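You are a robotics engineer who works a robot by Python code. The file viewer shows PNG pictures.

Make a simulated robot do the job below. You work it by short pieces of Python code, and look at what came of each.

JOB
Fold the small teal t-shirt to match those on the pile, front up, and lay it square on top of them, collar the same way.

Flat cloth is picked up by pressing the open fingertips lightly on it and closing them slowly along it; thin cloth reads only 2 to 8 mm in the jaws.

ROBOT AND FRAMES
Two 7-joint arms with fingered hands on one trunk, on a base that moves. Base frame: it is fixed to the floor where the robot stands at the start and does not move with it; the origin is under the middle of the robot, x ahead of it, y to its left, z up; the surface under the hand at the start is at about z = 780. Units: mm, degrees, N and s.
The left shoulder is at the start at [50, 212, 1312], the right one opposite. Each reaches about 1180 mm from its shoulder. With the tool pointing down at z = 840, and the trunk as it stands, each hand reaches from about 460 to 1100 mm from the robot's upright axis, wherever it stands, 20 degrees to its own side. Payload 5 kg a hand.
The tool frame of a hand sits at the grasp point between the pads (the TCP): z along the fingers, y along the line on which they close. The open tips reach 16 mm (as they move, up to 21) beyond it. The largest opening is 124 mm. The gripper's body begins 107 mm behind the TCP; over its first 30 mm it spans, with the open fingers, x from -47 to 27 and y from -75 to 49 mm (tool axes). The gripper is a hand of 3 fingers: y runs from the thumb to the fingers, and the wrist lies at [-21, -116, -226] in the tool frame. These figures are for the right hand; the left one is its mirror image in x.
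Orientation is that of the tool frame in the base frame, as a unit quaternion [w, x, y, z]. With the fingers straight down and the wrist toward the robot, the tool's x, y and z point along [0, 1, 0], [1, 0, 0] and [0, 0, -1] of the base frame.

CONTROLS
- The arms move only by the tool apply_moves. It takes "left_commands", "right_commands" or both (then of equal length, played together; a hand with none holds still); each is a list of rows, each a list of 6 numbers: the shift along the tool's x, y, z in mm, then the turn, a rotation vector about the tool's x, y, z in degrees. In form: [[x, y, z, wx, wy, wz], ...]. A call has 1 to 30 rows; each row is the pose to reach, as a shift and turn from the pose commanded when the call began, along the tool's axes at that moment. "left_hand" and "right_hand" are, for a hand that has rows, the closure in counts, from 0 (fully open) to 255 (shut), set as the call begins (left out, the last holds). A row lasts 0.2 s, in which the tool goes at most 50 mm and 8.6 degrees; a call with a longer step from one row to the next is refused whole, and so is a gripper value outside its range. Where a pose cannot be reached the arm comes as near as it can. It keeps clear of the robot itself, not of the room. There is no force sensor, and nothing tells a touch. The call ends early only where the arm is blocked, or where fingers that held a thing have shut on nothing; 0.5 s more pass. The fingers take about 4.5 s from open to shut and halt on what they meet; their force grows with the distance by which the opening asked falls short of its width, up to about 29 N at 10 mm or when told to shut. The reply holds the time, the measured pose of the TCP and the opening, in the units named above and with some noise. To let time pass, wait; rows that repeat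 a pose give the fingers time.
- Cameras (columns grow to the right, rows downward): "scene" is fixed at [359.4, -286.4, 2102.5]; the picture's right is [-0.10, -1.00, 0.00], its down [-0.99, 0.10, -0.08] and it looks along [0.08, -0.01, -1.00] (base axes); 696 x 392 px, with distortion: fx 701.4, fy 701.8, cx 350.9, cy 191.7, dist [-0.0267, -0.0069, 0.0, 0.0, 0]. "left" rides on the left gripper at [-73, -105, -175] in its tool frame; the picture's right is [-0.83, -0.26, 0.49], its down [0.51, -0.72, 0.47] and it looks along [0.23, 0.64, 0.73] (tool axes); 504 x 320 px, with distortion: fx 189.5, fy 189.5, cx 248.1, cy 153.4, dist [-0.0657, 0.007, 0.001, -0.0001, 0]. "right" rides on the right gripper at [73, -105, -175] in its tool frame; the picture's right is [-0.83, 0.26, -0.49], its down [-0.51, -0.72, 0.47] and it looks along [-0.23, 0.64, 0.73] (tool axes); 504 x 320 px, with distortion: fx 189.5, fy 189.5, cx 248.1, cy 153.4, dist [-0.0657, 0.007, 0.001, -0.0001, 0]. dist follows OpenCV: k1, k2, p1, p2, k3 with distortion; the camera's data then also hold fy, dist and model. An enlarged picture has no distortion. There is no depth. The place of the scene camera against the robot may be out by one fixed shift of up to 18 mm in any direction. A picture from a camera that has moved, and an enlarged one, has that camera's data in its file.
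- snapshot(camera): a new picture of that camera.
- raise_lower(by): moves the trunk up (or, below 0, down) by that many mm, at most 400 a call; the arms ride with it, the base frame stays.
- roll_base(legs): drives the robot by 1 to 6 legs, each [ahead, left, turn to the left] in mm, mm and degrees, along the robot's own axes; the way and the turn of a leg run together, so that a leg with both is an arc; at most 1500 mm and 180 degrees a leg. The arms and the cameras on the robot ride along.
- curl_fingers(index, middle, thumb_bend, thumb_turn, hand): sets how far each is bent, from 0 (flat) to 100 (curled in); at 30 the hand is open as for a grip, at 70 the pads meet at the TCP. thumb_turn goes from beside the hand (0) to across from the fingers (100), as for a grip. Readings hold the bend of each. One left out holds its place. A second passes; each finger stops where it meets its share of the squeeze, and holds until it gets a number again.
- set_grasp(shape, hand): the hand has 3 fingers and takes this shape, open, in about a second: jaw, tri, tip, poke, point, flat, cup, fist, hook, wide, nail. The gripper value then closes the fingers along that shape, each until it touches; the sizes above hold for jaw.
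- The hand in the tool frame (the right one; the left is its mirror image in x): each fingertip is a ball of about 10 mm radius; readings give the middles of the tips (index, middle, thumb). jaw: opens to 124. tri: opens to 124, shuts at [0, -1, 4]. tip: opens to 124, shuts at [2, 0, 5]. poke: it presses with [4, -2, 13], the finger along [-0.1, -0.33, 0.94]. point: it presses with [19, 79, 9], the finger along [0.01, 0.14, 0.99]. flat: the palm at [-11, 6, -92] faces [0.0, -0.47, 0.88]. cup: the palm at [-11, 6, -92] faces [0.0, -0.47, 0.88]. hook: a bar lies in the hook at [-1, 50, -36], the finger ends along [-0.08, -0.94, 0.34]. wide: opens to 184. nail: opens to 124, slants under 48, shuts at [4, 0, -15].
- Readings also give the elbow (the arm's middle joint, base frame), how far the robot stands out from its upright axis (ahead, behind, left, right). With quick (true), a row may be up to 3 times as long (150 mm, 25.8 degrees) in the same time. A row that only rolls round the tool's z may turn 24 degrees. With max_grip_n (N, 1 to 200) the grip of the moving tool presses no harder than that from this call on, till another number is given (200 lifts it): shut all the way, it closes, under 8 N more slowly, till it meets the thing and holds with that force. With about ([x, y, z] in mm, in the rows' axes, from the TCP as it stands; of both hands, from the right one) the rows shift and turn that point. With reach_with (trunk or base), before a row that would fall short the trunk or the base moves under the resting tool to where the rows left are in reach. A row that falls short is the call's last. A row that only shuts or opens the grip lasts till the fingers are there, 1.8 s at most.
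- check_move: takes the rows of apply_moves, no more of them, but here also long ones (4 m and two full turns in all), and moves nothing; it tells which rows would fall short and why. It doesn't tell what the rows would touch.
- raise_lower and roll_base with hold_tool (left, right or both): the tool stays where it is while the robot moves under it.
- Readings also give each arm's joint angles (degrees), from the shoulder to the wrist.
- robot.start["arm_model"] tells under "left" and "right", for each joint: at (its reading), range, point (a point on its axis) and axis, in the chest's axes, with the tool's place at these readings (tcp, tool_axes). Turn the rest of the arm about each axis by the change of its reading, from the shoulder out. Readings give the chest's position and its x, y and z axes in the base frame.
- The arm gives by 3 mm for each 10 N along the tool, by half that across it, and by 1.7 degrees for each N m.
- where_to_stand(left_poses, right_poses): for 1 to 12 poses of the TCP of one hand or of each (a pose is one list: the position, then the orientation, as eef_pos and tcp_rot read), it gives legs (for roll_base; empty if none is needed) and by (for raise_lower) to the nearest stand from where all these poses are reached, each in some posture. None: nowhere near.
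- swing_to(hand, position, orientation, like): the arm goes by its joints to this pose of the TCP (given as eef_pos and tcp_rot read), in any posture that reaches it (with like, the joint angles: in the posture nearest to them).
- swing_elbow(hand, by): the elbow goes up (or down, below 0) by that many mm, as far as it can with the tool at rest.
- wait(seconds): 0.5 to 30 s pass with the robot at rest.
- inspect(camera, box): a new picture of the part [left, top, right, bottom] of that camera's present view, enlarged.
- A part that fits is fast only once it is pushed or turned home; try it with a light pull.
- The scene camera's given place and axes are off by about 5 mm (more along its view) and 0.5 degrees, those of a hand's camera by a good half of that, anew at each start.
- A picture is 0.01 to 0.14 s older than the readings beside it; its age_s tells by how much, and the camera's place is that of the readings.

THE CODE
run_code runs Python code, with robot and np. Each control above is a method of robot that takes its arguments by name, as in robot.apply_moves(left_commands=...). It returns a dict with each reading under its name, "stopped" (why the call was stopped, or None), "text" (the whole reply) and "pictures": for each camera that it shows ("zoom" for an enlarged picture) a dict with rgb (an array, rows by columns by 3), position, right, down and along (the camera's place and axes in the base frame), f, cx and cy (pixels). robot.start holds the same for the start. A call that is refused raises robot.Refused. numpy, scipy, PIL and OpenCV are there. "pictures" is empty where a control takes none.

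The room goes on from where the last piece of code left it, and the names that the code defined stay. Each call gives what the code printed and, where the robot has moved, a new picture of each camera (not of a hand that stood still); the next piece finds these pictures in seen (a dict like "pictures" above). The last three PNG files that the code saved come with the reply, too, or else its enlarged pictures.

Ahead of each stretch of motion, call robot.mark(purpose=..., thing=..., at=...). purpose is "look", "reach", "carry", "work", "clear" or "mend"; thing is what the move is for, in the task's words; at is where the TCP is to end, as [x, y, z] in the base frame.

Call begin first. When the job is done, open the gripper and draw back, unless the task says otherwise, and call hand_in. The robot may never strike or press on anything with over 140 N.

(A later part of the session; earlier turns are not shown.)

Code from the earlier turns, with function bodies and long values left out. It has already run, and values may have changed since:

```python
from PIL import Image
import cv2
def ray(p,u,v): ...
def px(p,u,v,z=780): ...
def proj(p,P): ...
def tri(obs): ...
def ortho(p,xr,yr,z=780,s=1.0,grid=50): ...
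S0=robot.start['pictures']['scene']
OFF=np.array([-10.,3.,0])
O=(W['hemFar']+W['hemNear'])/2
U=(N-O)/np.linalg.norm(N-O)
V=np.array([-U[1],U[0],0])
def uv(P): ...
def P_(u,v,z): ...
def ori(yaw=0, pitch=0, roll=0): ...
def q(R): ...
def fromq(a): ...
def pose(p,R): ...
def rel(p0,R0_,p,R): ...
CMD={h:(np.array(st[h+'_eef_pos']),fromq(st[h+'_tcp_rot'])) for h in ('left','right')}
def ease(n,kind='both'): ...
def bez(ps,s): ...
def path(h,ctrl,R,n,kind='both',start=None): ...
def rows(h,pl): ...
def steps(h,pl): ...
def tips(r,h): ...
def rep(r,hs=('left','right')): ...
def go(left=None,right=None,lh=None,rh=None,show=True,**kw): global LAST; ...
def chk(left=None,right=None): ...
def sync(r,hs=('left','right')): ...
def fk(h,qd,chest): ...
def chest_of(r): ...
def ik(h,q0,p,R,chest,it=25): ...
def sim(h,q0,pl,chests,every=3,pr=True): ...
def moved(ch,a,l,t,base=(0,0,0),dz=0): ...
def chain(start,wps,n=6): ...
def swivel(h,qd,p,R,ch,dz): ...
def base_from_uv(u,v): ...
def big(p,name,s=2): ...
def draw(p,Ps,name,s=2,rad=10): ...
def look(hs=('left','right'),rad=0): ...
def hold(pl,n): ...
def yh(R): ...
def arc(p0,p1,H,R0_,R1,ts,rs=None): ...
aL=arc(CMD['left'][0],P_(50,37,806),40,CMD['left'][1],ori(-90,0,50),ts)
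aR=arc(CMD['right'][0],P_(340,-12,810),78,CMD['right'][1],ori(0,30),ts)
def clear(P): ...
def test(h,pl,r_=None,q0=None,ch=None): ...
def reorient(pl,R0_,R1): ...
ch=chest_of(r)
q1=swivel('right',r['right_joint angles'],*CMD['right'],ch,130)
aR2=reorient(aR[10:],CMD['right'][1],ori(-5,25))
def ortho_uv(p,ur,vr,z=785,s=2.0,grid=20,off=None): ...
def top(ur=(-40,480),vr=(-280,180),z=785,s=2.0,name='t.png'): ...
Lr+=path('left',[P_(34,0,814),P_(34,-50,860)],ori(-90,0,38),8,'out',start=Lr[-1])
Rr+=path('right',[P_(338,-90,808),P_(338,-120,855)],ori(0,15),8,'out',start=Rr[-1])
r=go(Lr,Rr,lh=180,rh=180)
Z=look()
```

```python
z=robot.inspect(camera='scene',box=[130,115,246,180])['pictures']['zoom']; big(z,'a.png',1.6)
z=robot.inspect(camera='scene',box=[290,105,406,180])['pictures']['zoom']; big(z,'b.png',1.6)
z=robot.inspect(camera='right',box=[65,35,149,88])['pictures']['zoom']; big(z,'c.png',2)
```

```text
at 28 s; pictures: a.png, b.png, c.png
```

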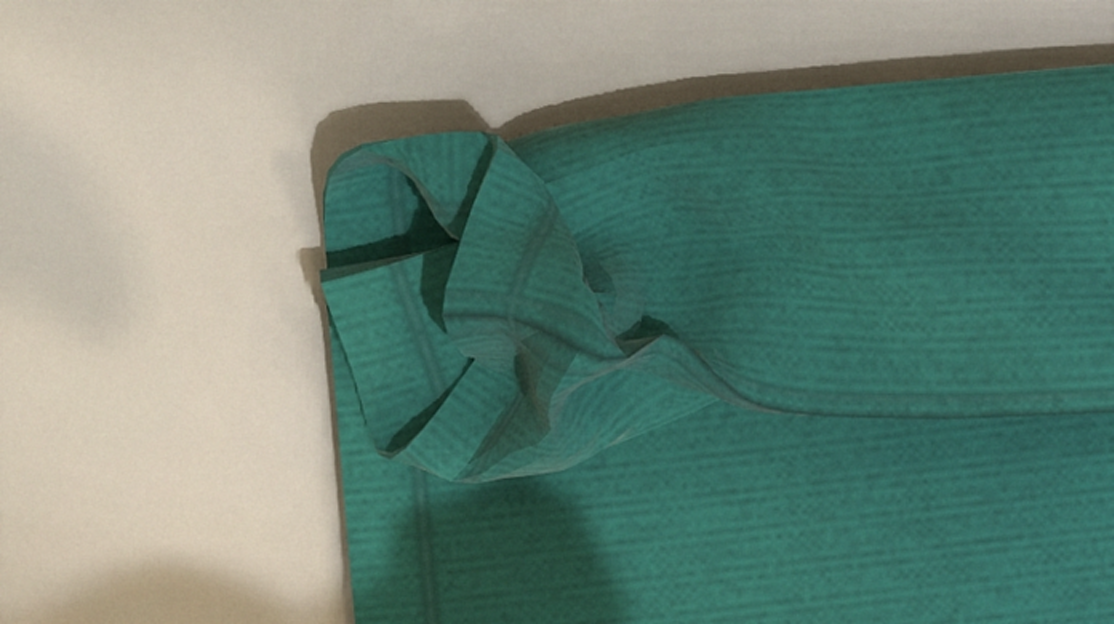

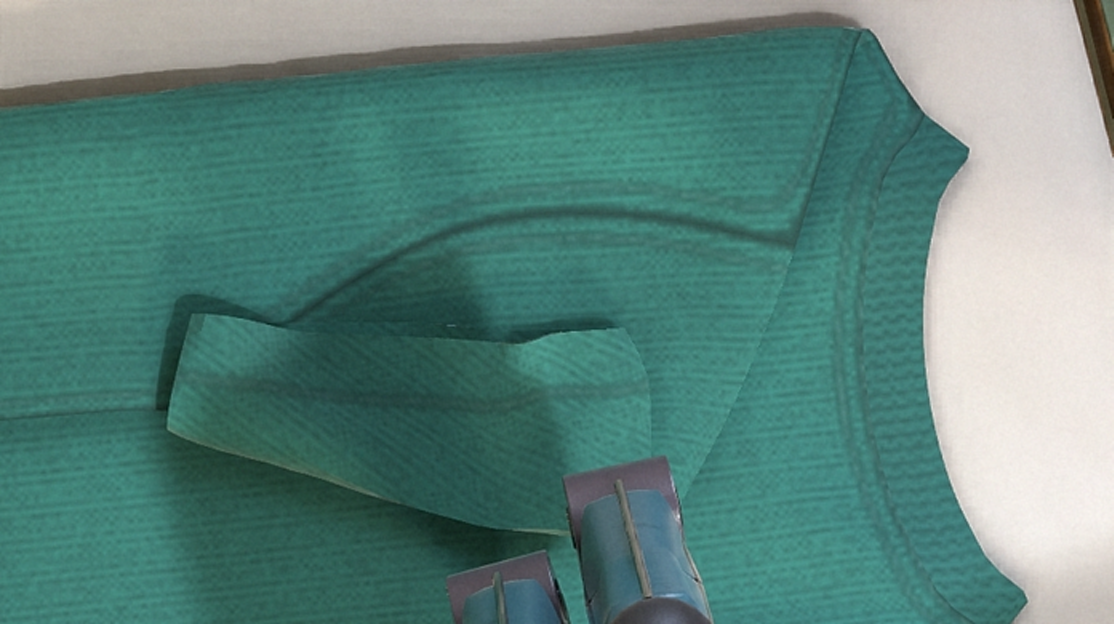

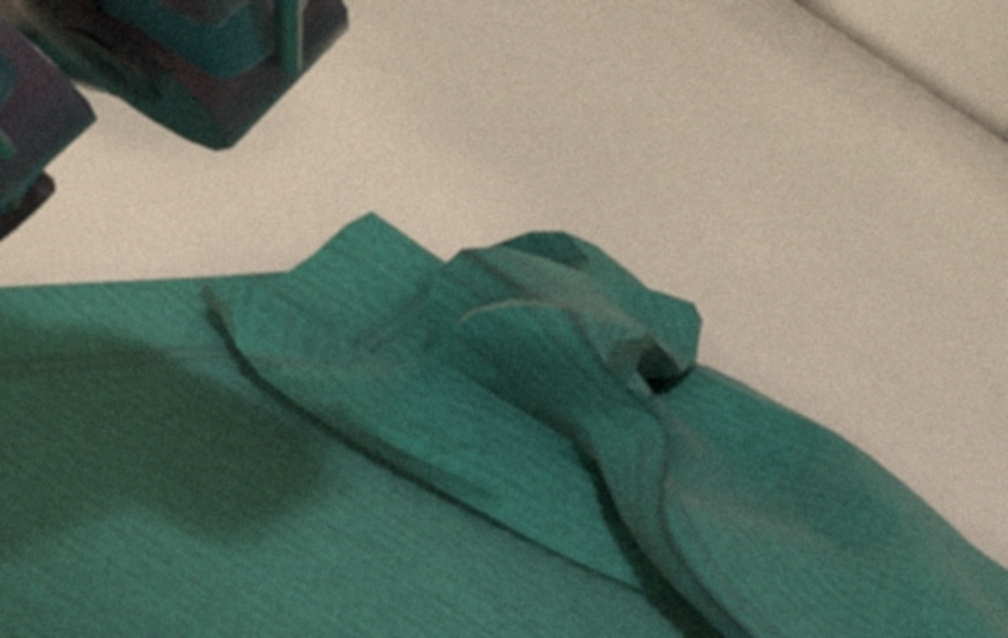

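```python
zp2=robot.inspect(camera='scene',box=[0,185,130,340])['pictures']['zoom']
Image.fromarray(ortho_uv(zp2,(-320,-80),(-245,35),808,3.5,20,OFF)).save('a.png')
class Fr:
    def __init__(s,u,v,ang): s.o=np.array([u,v],float); s.ang=ang; c,sn=np.cos(np.radians(ang)),np.sin(np.radians(ang)); s.M=np.array([[c,-sn],[sn,c]])
    def P(s,a,b,z): u,v=s.o+s.M@[a,b]; return P_(u,v,z)
    def ab(s,P): return s.M.T@(uv(P)-s.o)
    def R(s,yaw=0,pitch=0,roll=0): return ori(s.ang+yaw,pitch,roll)
F=Fr(7,9,-7.1)
for n,(u,v) in {'hemNear':(-12,-156),'pitNear':(244,-187),'slvLo':(225,-221),'neckF':(454,3),'neckN':(442,-100),'foldHem':(60,88),'foldSh':(437,35)}.items(): print(n,F.ab(P_(u,v,785)).round(0))
Rr_=seen['right']
for n,a in {'slvLo':(77,266),'pit':(123,240),'cuff':(88,319)}.items(): print(n,F.ab(px(Rr_,*a,783)).round(0))
print('hemNear L',F.ab(px(Z['left'],960/2,211/2,783)).round(1))
print(r['robot x, y, heading'])
bs=r['robot x, y, heading']; ch=chest_of(r)
for back in (110,150):
    ch2=moved(ch,-back,0,0,bs); d=ch2[0]-ch[0]
    print('back',back)
    for h,W2 in (('left',[(F.P(30,-143,798),F.R(0,1)),(F.P(30,-91,838),F.R(0,-12)),(F.P(30,-45,806),F.R(0,-25))]),
                 ('right',[(F.P(315,-218,798),F.R(-20,1)),(F.P(315,-91,895),F.R(0,-10)),(F.P(315,35,815),F.R(20,-25))])):
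        pl=chain((CMD[h][0]+d,CMD[h][1]),W2,6); test(h,pl,ch=ch2); sim(h,r[h+'_joint angles'],pl,ch2,6)
```

```text
hemNear [   2. -166.]
pitNear [ 259. -165.]
slvLo [ 245. -201.]
neckF [444.  49.]
neckN [445. -54.]
foldHem [43. 85.]
foldSh [423.  79.]
slvLo [ 248. -201.]
pit [ 263. -166.]
cuff [ 281. -225.]
hemNear L [   1.2 -164.1]
[-27.8, -314.8, 7.7]
back 110
left clear jars/wall/pile+table [465.  90.  99.] at [17  0 16] elbow 100.0 128.0 j6 -106.0 j7 -66.0 -3.0 err 0.1 end [  39.   11.   -1.  100.   13. -106.   -3.]
left 6 [ 13.  10.   8. 124.  17. -81.  -7.] elbow uvz [  -5. -657.] 840.0 wrist [ -17. -253.] 1021.0 e0.000
left 12 [  29.   11.    3.  116.   15. -101.   -3.] elbow uvz [ -15. -528.] 855.0 wrist [  -4. -148.] 1083.0 e0.000
left 18 [  39.   11.   -1.  100.   13. -106.   -3.] elbow uvz [ -10. -451.] 880.0 wrist [  9. -46.] 1059.0 e0.000
right clear jars/wall/pile+table [ 64. 575. 119.] at [12  5 10] elbow 89.0 138.0 j6 -115.0 j7 33.0 92.0 err 0.1 end [ 62.  20. -49.  89.  38. -94.  33.]
right 6 [  38.   23.  -65.  128.  -13. -115.   85.] elbow uvz [ 661. -486.] 887.0 wrist [ 257. -363.] 1021.0 e0.000
right 12 [  52.   24.  -49.  122.   19. -108.   62.] elbow uvz [ 675. -383.] 948.0 wrist [ 320. -197.] 1137.0 e0.000
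right 18 [ 62.  20. -49.  89.  38. -94.  33.] elbow uvz [ 645. -318.] 989.0 wrist [347.   0.] 1068.0 e0.000
back 150
left clear jars/wall/pile+table [466.  90. 108.] at [17  0 16] elbow 93.0 127.0 j6 -104.0 j7 -66.0 -3.0 err 0.1 end [  44.   11.   -2.   93.   13. -104.   -4.]
left 6 [ 18.  10.   6. 120.  16. -81.  -6.] elbow uvz [  -8. -657.] 840.0 wrist [ -17. -253.] 1021.0 e0.000
left 12 [ 34.  11.   2. 110.  15. -99.  -4.] elbow uvz [ -15. -534.] 865.0 wrist [  -4. -148.] 1083.0 e0.000
left 18 [  44.   11.   -2.   93.   13. -104.   -4.] elbow uvz [  -8. -458.] 896.0 wrist [  9. -46.] 1059.0 e0.000
right clear jars/wall/pile+table [ 96. 575. 150.] at [8 5 7] elbow 82.0 137.0 j6 -113.0 j7 34.0 93.0 err 0.0 end [ 70.  21. -58.  82.  45. -87.  34.]
right 6 [  48.   25.  -70.  124.   -3. -113.   93.] elbow uvz [ 679. -459.] 925.0 wrist [ 257. -363.] 1021.0 e0.000
right 12 [  62.   28.  -57.  116.   27. -102.   68.] elbow uvz [ 702. -376.] 1001.0 wrist [ 320. -197.] 1137.0 e0.000
right 18 [ 70.  21. -58.  82.  45. -87.  34.] elbow uvz [ 652. -320.] 1036.0 wrist [347.   0.] 1068.0 e0.000
at 28 s; pictures: a.png
```

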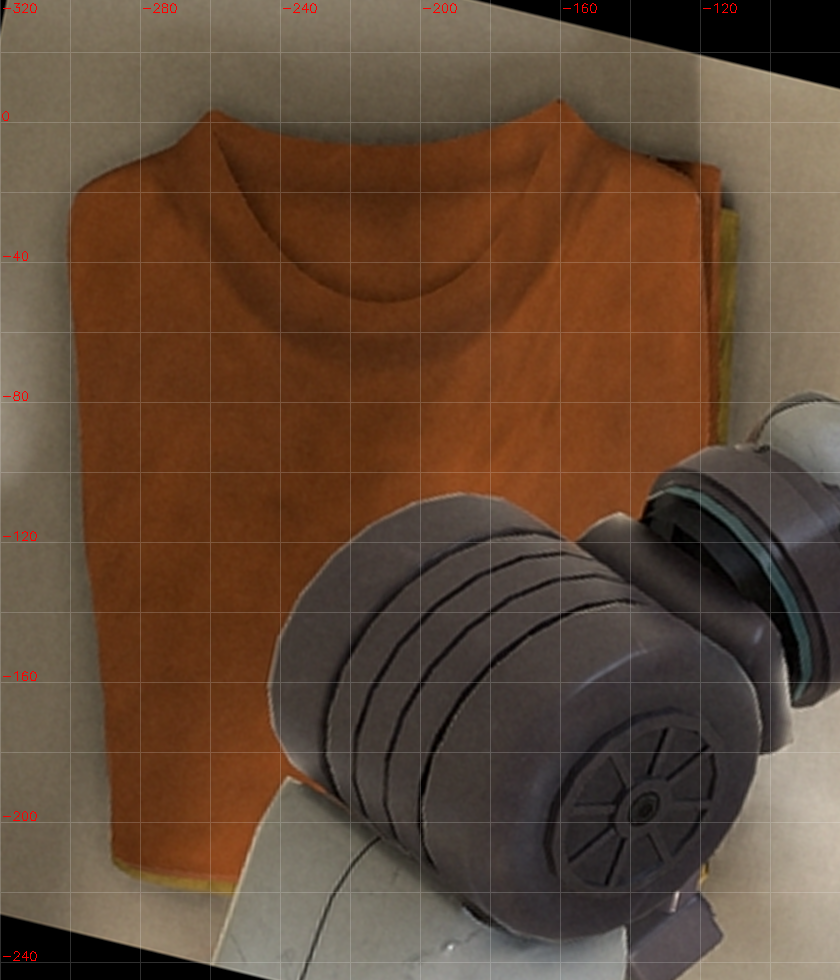

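```python
tgR=F.P(309,-214,826); tgL=F.P(30,-144,826)
robot.mark(purpose='reach',thing='teal t-shirt: near hem corner and near sleeve',at=[float(a) for a in tgR])
r=robot.roll_base(legs=[[-130,0,0]]); LAST=r; sync(r); rep(r); print(r['robot x, y, heading'])
Lp=path('left',[F.P(30,-155,858),tgL],F.R(0,1),15); Rp=path('right',[F.P(312,-215,850),tgR],F.R(-20,1),15)
test('left',Lp); test('right',Rp); chk(Lp,Rp)
```

```text
t 29.6 stopped None
left pos [331.   -2.7 860.3] uv [  33.7 -182.2] err [0. 0. 0.] rot err [0. 0. 0.] open 37.4 bend [58.0, 58.0, 58.0, 100.0]
   tips tool [[-8.8, 27.8, 5.3], [14.4, 28.1, 5.2], [-0.5, -28.3, 2.6]] uvz [[61.5, -185.8, 850.7], [61.8, -167.6, 865.0], [5.4, -181.0, 858.0]]
   joints [6.6, 43.4, 0.0, 127.6, 66.0, -58.3, -80.7] elbow [-226.0, 203.8, 965.1]
right pos [ 304.5 -313.   855.2] uv [ 337.2 -251.9] err [0. 0. 0.] rot err [0. 0. 0.] open 36.7 bend [58.0, 58.0, 58.0, 100.0]
   tips tool [[8.5, 28.6, 5.6], [-15.2, 27.8, 5.5], [-0.2, -29.5, 3.5]] uvz [[328.7, -222.8, 857.3], [352.4, -223.6, 857.1], [337.4, -279.5, 844.1]]
   joints [52.8, 42.1, -80.8, 139.1, -12.7, -94.6, 81.8] elbow [168.0, -798.0, 997.1]
[-157.4, -331.5, 8.1]
left clear jars/wall/pile+table [499.  63. 145.] at [14  0 14] elbow 124.0 128.0 j6 -84.0 j7 -78.0 -4.0 err 0.2 end [ 17.  12.   6. 124.  17. -84.  -4.]
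right clear jars/wall/pile+table [ 92. 570. 140.] at [10 14 10] elbow 127.0 139.0 j6 -115.0 j7 75.0 90.0 err 0.3 end [  35.   18.  -57.  127.  -17. -115.   75.]
L steps (np.float64(5.4), np.float64(8.2))
R steps (np.float64(6.1), np.float64(2.8))
every row is in reach
at 30 s; pictures: scene, right, left
```

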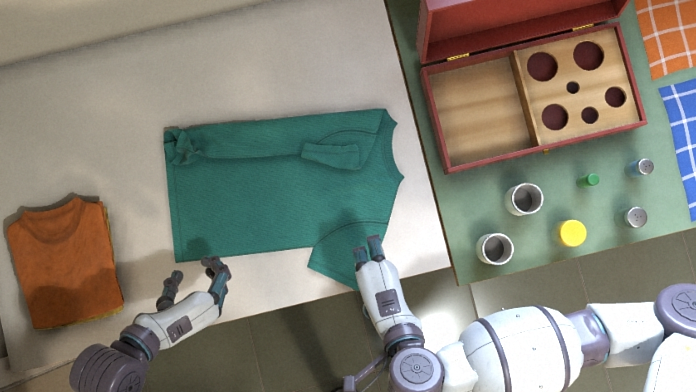

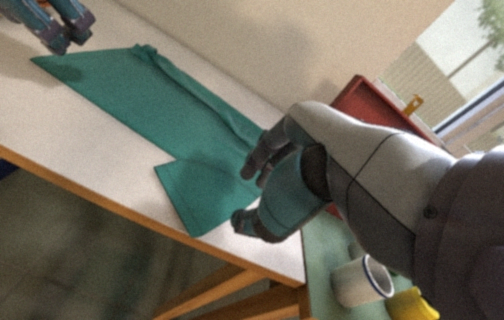

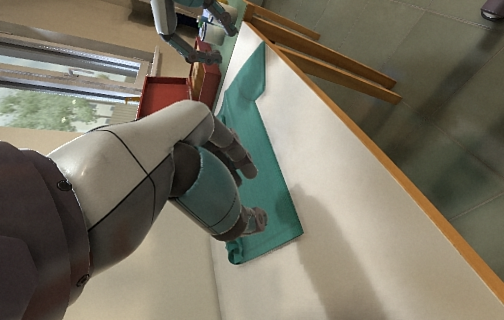

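```python
zp2=robot.inspect(camera='scene',box=[0,185,130,340])['pictures']['zoom']
Image.fromarray(ortho_uv(zp2,(-320,-80),(-245,35),808,3.5,20,OFF)).save('a.png')
SREF=seen['scene']
tgR=F.P(306,-216,820); tgL=F.P(30,-144,820)
Lp=path('left',[F.P(30,-155,858),tgL],F.R(0,1),15); Rp=path('right',[F.P(310,-215,850),tgR],F.R(-12,1),15)
test('right',Rp)
r=go(Lp,Rp,lh=187,rh=180)
Z=look()
for h in ('left','right'):
    t=tips(r,h); print(h,[F.ab(a).round(1) for a in t]); draw(Z[h],[np.r_[a[:2],783] for a in t],h[0]+'.png',rad=3)
```

```text
right clear jars/wall/pile+table [ 93. 583. 141.] at [14 14 14] elbow 128.0 139.0 j6 -112.0 j7 82.0 88.0 err 0.2 end [  50.   27.  -72.  128.   -1. -112.   88.]
t 33.1 stopped None
left pos [373.5  18.9 819.3] uv [  18.3 -137.1] err [ 0.4  0.8 -0.7] rot err [-0.1 -0.1 -0.1] open 34.6 bend [60.0, 59.0, 59.0, 100.0]
   tips tool [[-9.3, 26.4, 5.1], [15.6, 26.7, 5.0], [-0.4, -27.0, 3.1]] uvz [[30.9, -112.0, 814.7], [6.2, -108.6, 814.8], [15.3, -163.9, 815.7]]
   joints [16.9, 12.9, 5.7, 123.7, 17.9, -83.0, -3.4] elbow [-141.0, -5.0, 843.9]
right pos [ 306.  -258.4  819.4] uv [ 283.4 -242.8] err [ 0.3  0.6 -0.6] rot err [ 0.2 -0.2  0.2] open 36.7 bend [58.0, 58.0, 58.0, 100.0]
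   tips tool [[8.5, 28.6, 5.6], [-15.2, 27.8, 5.5], [-0.2, -29.5, 3.5]] uvz [[284.6, -212.8, 814.4], [306.8, -221.3, 814.4], [274.0, -270.7, 815.3]]
   joints [49.6, 26.7, -71.9, 128.1, -2.0, -111.5, 88.2] elbow [171.9, -687.0, 933.1]
left [array([  38.6, -117.1]), array([  13.7, -116.7]), array([  29.6, -170.5])]
right [array([ 302.9, -185.8]), array([ 326. , -191.5]), array([ 299.5, -244.5])]
at 33 s; pictures: scene, right, left, a.png, l.png, r.png
```

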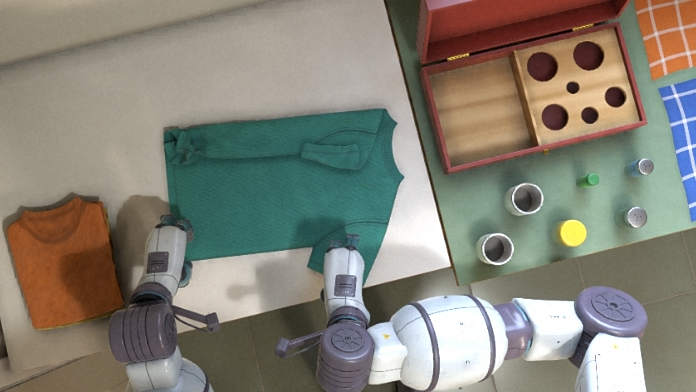

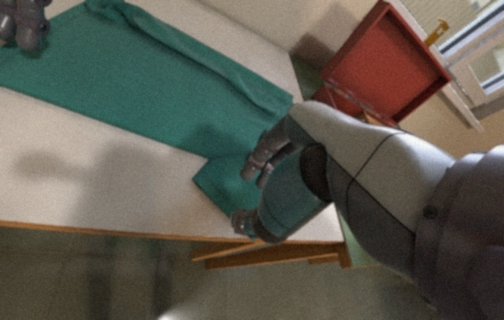

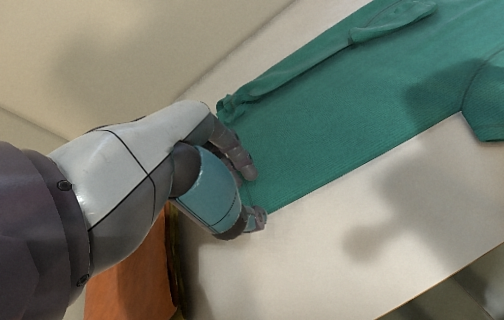

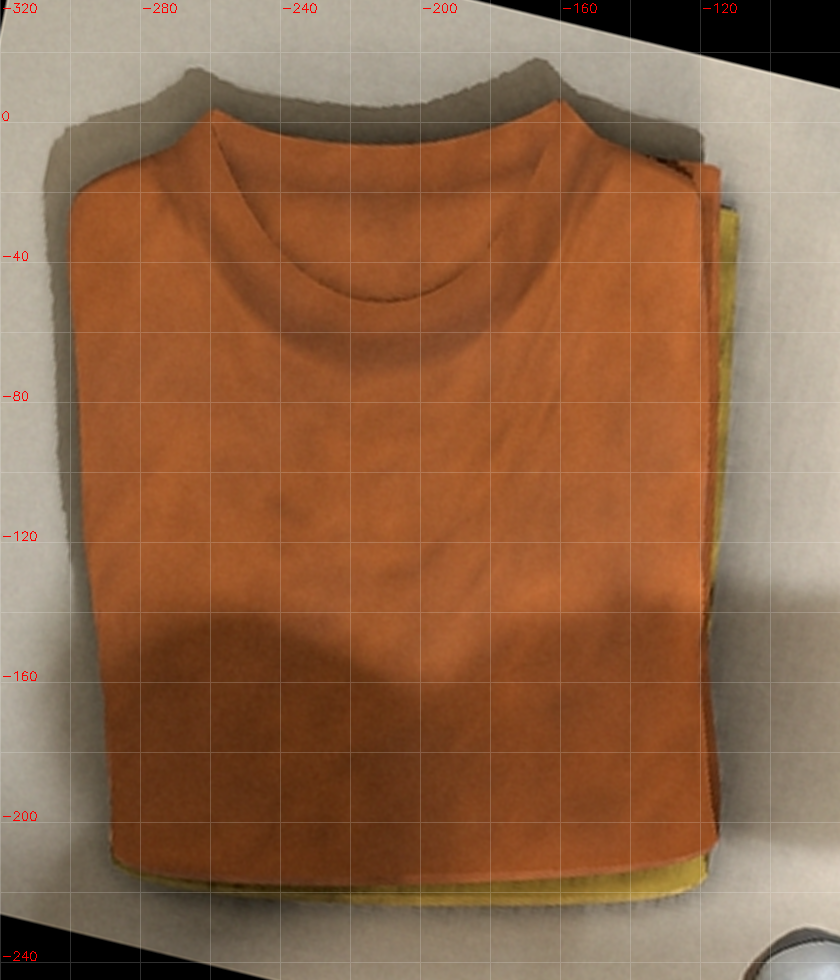

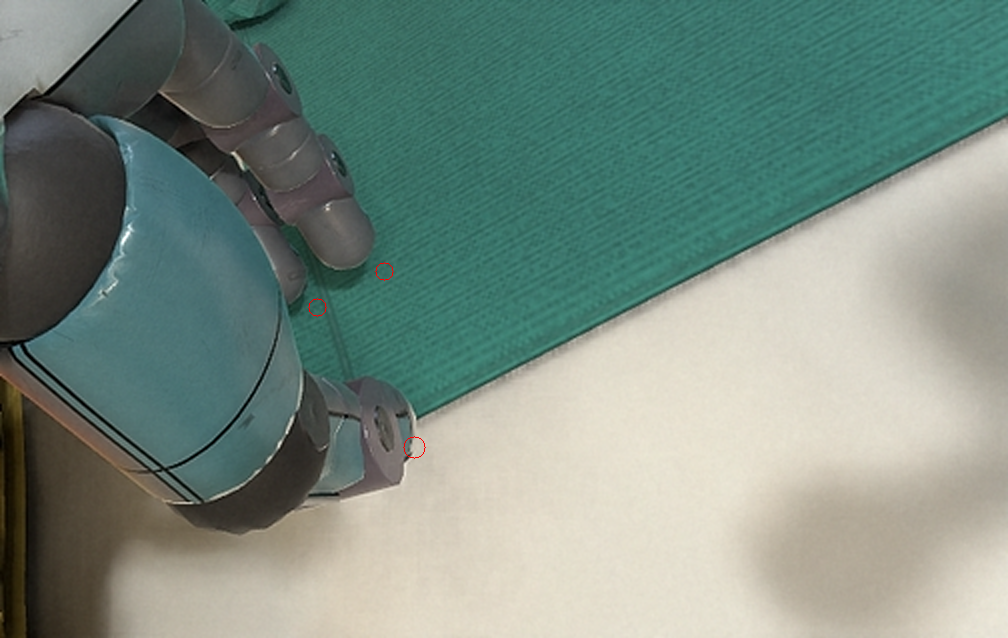

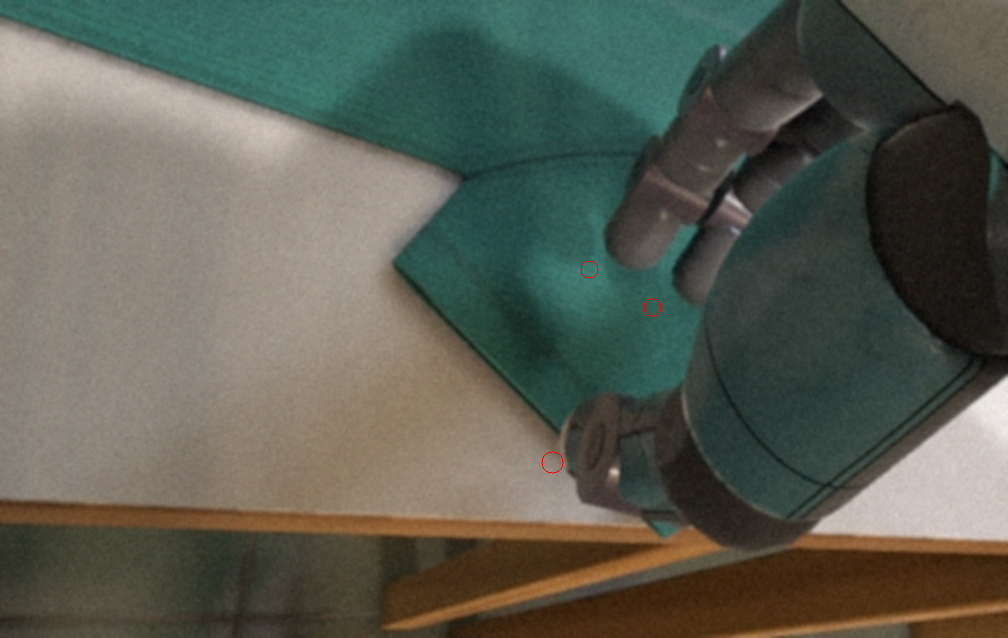

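```python
Ld=path('left',[F.P(30,-143,795)],F.R(0,3.5),5,'out'); Rd=path('right',[F.P(306,-215,794.3)],F.R(-12,2.5),5,'out')
robot.mark(purpose='reach',thing='pinch the near hem corner and near cuff of the teal t-shirt',at=[float(a) for a in Rd[-1][0]])
r=go(Ld,Rd)
pL=CMD['left'][0]+16*yh(CMD['left'][1]); pL[2]=795.5
pR=CMD['right'][0]+18*yh(CMD['right'][1]); pR[2]=795
r=go(hold(path('left',[pL],F.R(0,2),5,'lin'),2),hold(path('right',[pR],F.R(-12,1),5,'lin'),2),lh=255,rh=255)
Z=look()
def cross(h,tgt,name,w=84):
    z=robot.snapshot(camera=h)['pictures'][h]; c=proj(z,tgt); hh=w*0.63
    b=[int(np.clip(c[0]-w/2,0,504-w)),int(np.clip(c[1]-hh/2,0,320-hh))]; b+=[int(b[0]+w),int(b[1]+hh)]
    zz=robot.inspect(camera=h,box=b)['pictures']['zoom']; big(zz,name); return zz
cross('left',r['right_eef_pos'],'a.png',110);
```

```text
t 34.6 stopped None
left pos [373.5  18.  800.1] uv [  19.2 -137.2] err [-0.6 -0.2  5.1] rot err [-0.   0.4 -0.1] open 34.6 bend [60.0, 59.0, 59.0, 100.0]
   tips tool [[-9.3, 26.4, 5.1], [15.6, 26.7, 5.0], [-0.1, -25.6, 3.9]] uvz [[31.7, -111.9, 796.4], [7.1, -108.6, 796.5], [16.1, -162.4, 794.8]]
   joints [14.7, 12.4, 5.7, 122.3, 17.7, -77.7, -4.4] elbow [-158.0, -11.3, 844.0]
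right pos [ 306.2 -258.3  798.5] uv [ 283.3 -242.6] err [-0.5  0.7  4.2] rot err [0.3 0.3 0.3] open 37.1 bend [58.0, 58.0, 58.0, 100.0]
   tips tool [[8.5, 28.6, 5.6], [-15.2, 27.8, 5.5], [-0.6, -27.9, 2.9]] uvz [[284.6, -212.6, 794.0], [306.7, -221.0, 794.0], [274.9, -269.0, 794.5]]
   joints [48.9, 27.1, -73.5, 126.1, -3.9, -108.8, 89.3] elbow [166.0, -690.0, 931.1]
t 36.5 stopped None
left pos [389.3  18.  800.2] uv [  21.4 -121.6] err [-0.8 -0.4  4.7] rot err [-0.2  0.1 -0.1] open 0.0 bend [70.0, 71.0, 69.0, 100.0]
   tips tool [[-9.2, 5.3, 5.6], [15.0, 5.9, 4.7], [0.3, -13.4, 3.8]] uvz [[31.2, -117.3, 794.8], [7.3, -113.7, 795.7], [19.4, -134.7, 795.9]]
   joints [17.3, 12.4, 4.9, 120.2, 17.4, -79.2, -4.0] elbow [-136.9, -8.0, 844.0]
right pos [ 323.7 -262.2  798.7] uv [ 289.6 -225.8] err [-0.7  0.2  3.7] rot err [0.  0.1 0.2] open 0.0 bend [70.0, 71.0, 70.0, 100.0]
   tips tool [[9.0, 5.3, 4.6], [-15.9, 3.1, 4.1], [0.5, -13.6, 4.9]] uvz [[282.9, -217.8, 794.2], [305.7, -227.9, 794.6], [284.8, -238.4, 793.6]]
   joints [49.4, 27.5, -71.4, 124.9, -1.2, -107.6, 88.0] elbow [171.0, -693.0, 935.1]
at 37 s; pictures: scene, right, left, l.png, r.png, a.png
```

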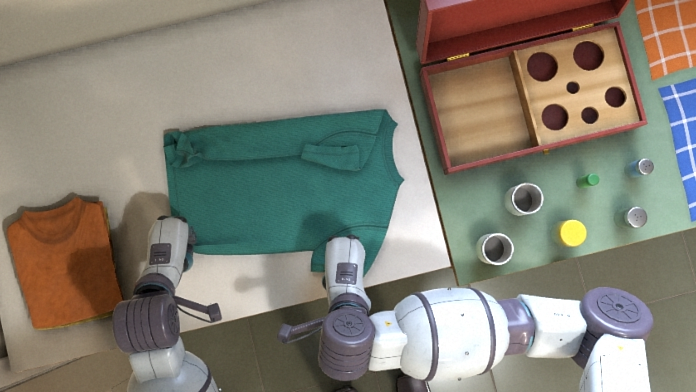

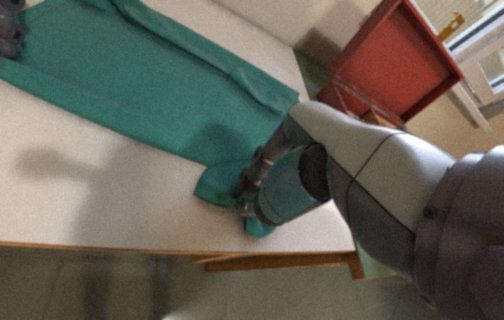

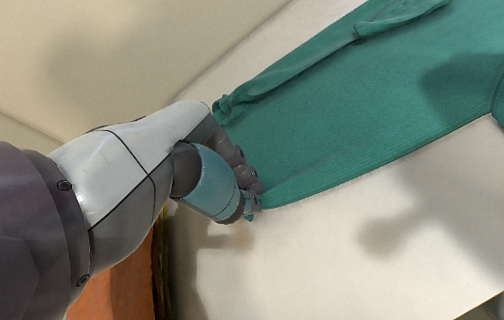

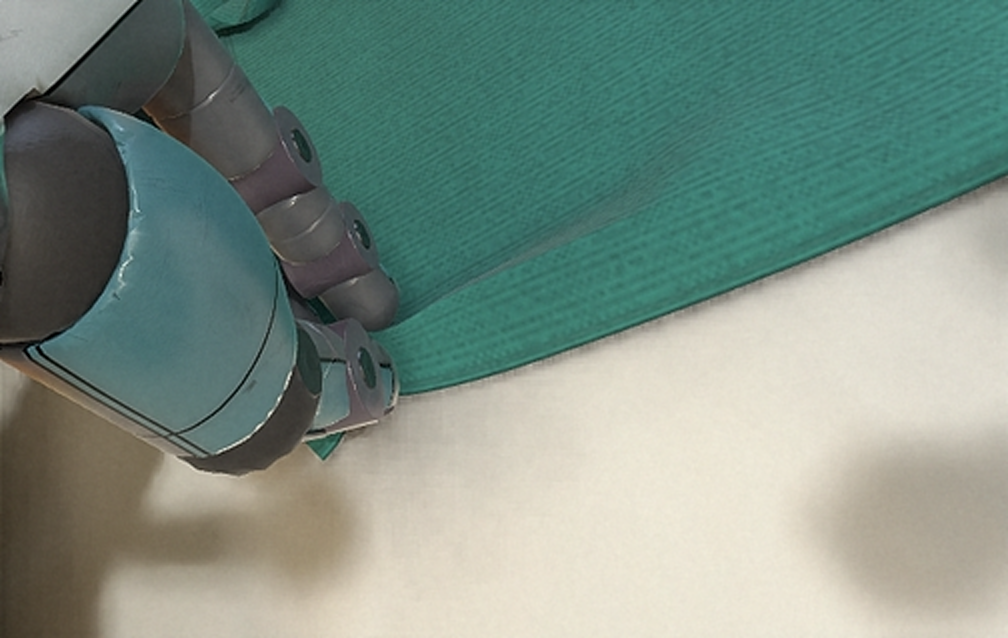

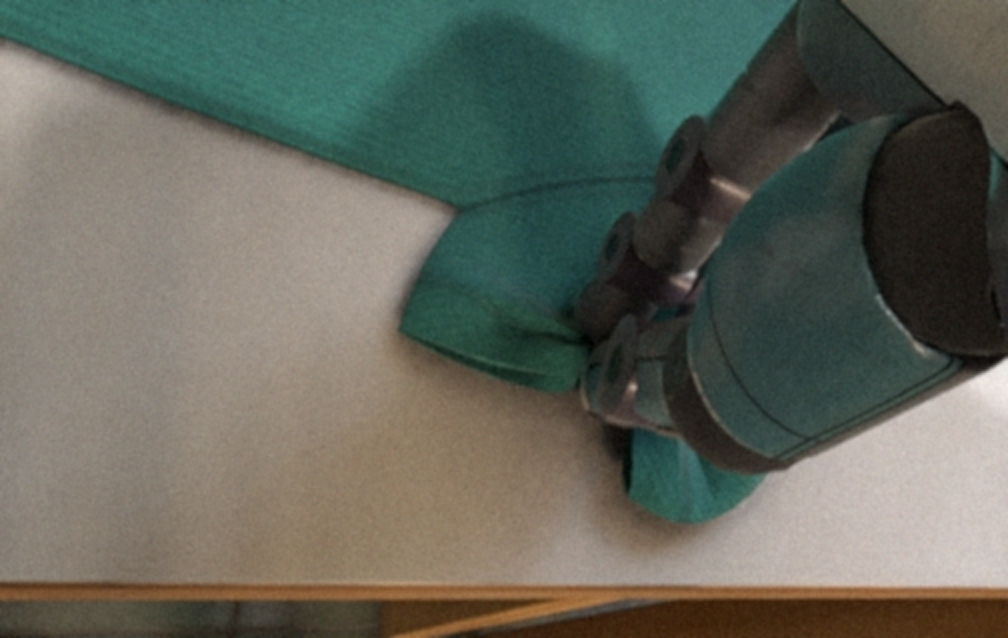

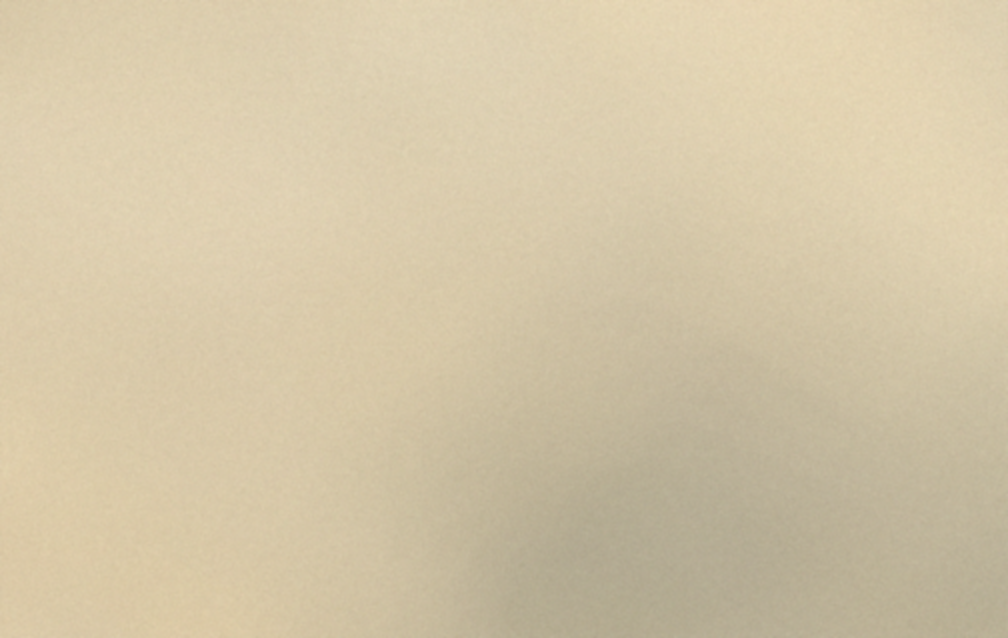

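```python
pl0=CMD['left'][0].copy(); pl0[2]=800; pr0=CMD['right'][0].copy(); pr0[2]=799
ts=np.arange(1,19)/18
aL=arc(pl0,F.P(30,-52,807),24,CMD['left'][1],F.R(0,-25),ts)
aR=arc(pr0,F.P(310,8,817),74,CMD['right'][1],F.R(14,-25),ts)
test('left',aL);test('right',aR);chk(aL,aR)
robot.mark(purpose='work',thing='fold the near side and sleeve of the teal t-shirt inward',at=[float(a) for a in aR[-1][0]])
r=go(aL[:9],aR[:9])
Z=look(); T=top()
```

```text
left clear jars/wall/pile+table [474. 276. 106.] at [17  6 17] elbow 97.0 120.0 j6 -105.0 j7 -3.0 -1.0 err 0.2 end [  41.   13.   -4.   97.   15. -105.   -1.]
right clear jars/wall/pile+table [ 86. 593. 142.] at [4 0 2] elbow 90.0 125.0 j6 -108.0 j7 44.0 86.0 err 0.0 end [ 66.  23. -57.  90.  42. -91.  44.]
L steps (np.float64(9.3), np.float64(1.5))
R steps (np.float64(19.0), np.float64(2.0))
every row is in reach
t 39.5 stopped None
left pos [428.5  19.5 826.9] uv [ 25.4 -82.5] err [ 0.9  0.4 -0.6] rot err [0.1 0.  0.1] open 0.0 bend [69.0, 72.0, 70.0, 100.0]
   tips tool [[-10.3, 4.7, 5.2], [14.8, 0.8, 3.7], [0.3, -12.1, 4.4]] uvz [[36.0, -80.3, 820.8], [10.7, -80.7, 823.1], [23.5, -95.2, 825.0]]
   joints [30.8, 13.8, 0.5, 112.1, 16.4, -97.2, -1.1] elbow [-30.1, 15.1, 862.0]
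right pos [ 428.  -260.4  881.9] uv [ 302.5 -122.3] err [ 1.   0.5 -0.1] rot err [0.1 0.  0.1] open 0.0 bend [70.0, 72.0, 70.0, 100.0]
   tips tool [[8.8, 3.4, 5.0], [-16.2, 1.4, 5.1], [0.5, -13.0, 4.9]] uvz [[294.1, -119.1, 876.1], [318.7, -123.7, 877.0], [300.6, -135.9, 879.8]]
   joints [61.4, 27.5, -58.7, 116.8, 27.3, -103.8, 68.4] elbow [248.1, -685.0, 995.9]
at 40 s; pictures: scene, right, left, l.png, r.png, t.png
```

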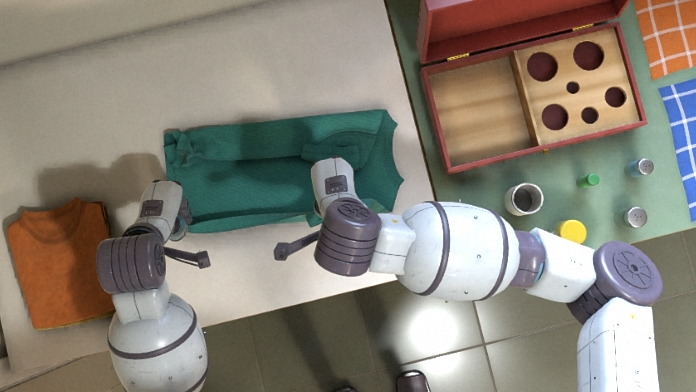

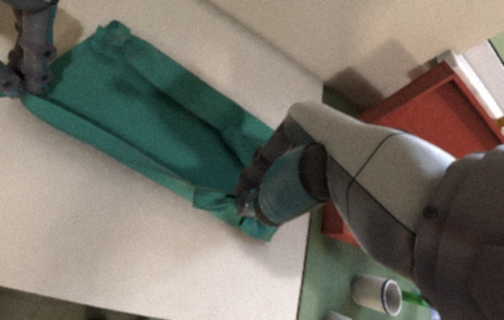

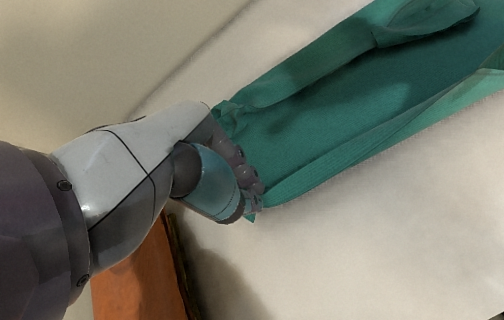

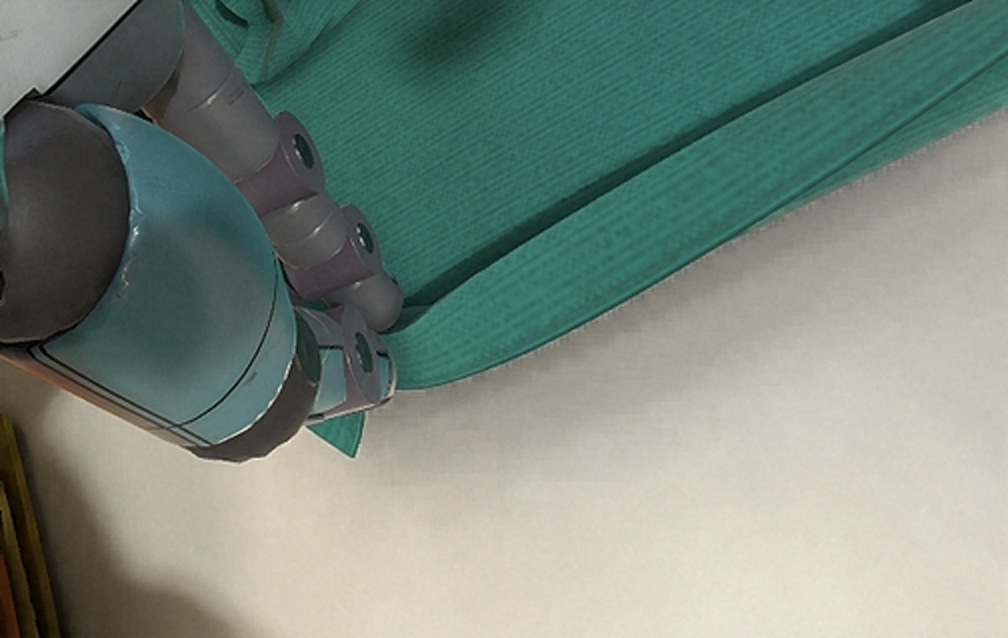

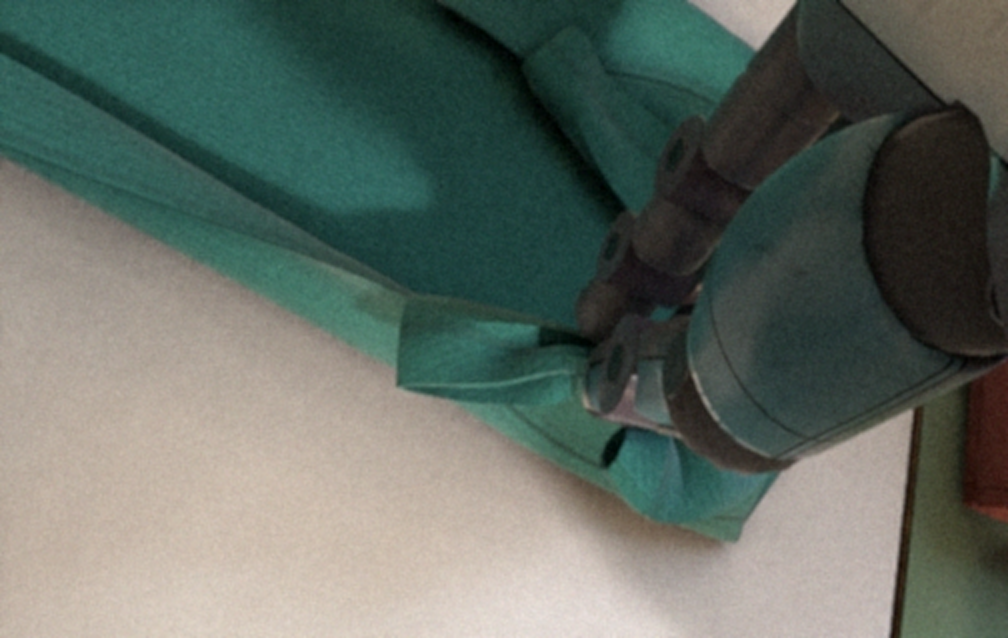

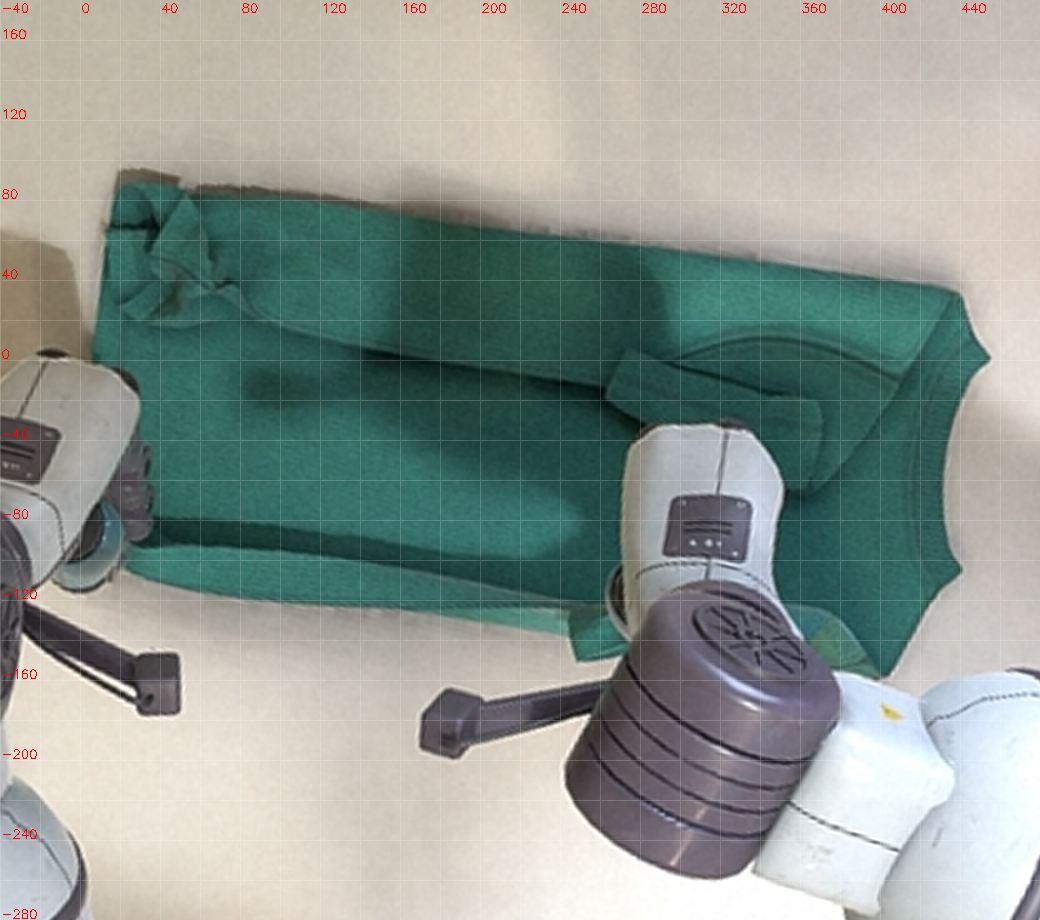

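```python
robot.mark(purpose='work',thing='fold the near side and sleeve of the teal t-shirt inward',at=[float(a) for a in aR[-1][0]])
r=go(aL[9:],aR[9:])
Z=look(); T=top()
```

```text
t 42.0 stopped None
left pos [466.3  20.8 806.5] uv [ 29.4 -44.9] err [ 1.2  1.1 -0.5] rot err [0.1 0.1 0.1] open 0.0 bend [69.0, 72.0, 70.0, 100.0]
   tips tool [[-10.3, 4.7, 5.2], [14.8, 0.8, 3.7], [0.3, -12.1, 4.4]] uvz [[39.9, -44.2, 799.8], [14.6, -44.0, 802.8], [27.5, -57.6, 807.6]]
   joints [40.9, 13.3, -3.9, 97.0, 15.5, -105.1, -0.8] elbow [48.1, 19.2, 889.9]
right pos [ 531.2 -259.   816.3] uv [315.5 -19.9] err [ 1.5  0.3 -0.7] rot err [ 0.2  0.1 -0.1] open 0.0 bend [70.0, 72.0, 70.0, 100.0]
   tips tool [[8.8, 3.4, 5.0], [-16.2, 1.4, 5.1], [0.2, -12.5, 4.0]] uvz [[306.7, -20.0, 810.4], [331.7, -18.8, 811.0], [316.9, -32.8, 818.0]]
   joints [66.4, 23.0, -56.9, 90.0, 42.0, -91.3, 43.8] elbow [279.9, -645.9, 1016.0]
at 43 s; pictures: scene, right, left, l.png, r.png, t.png
```

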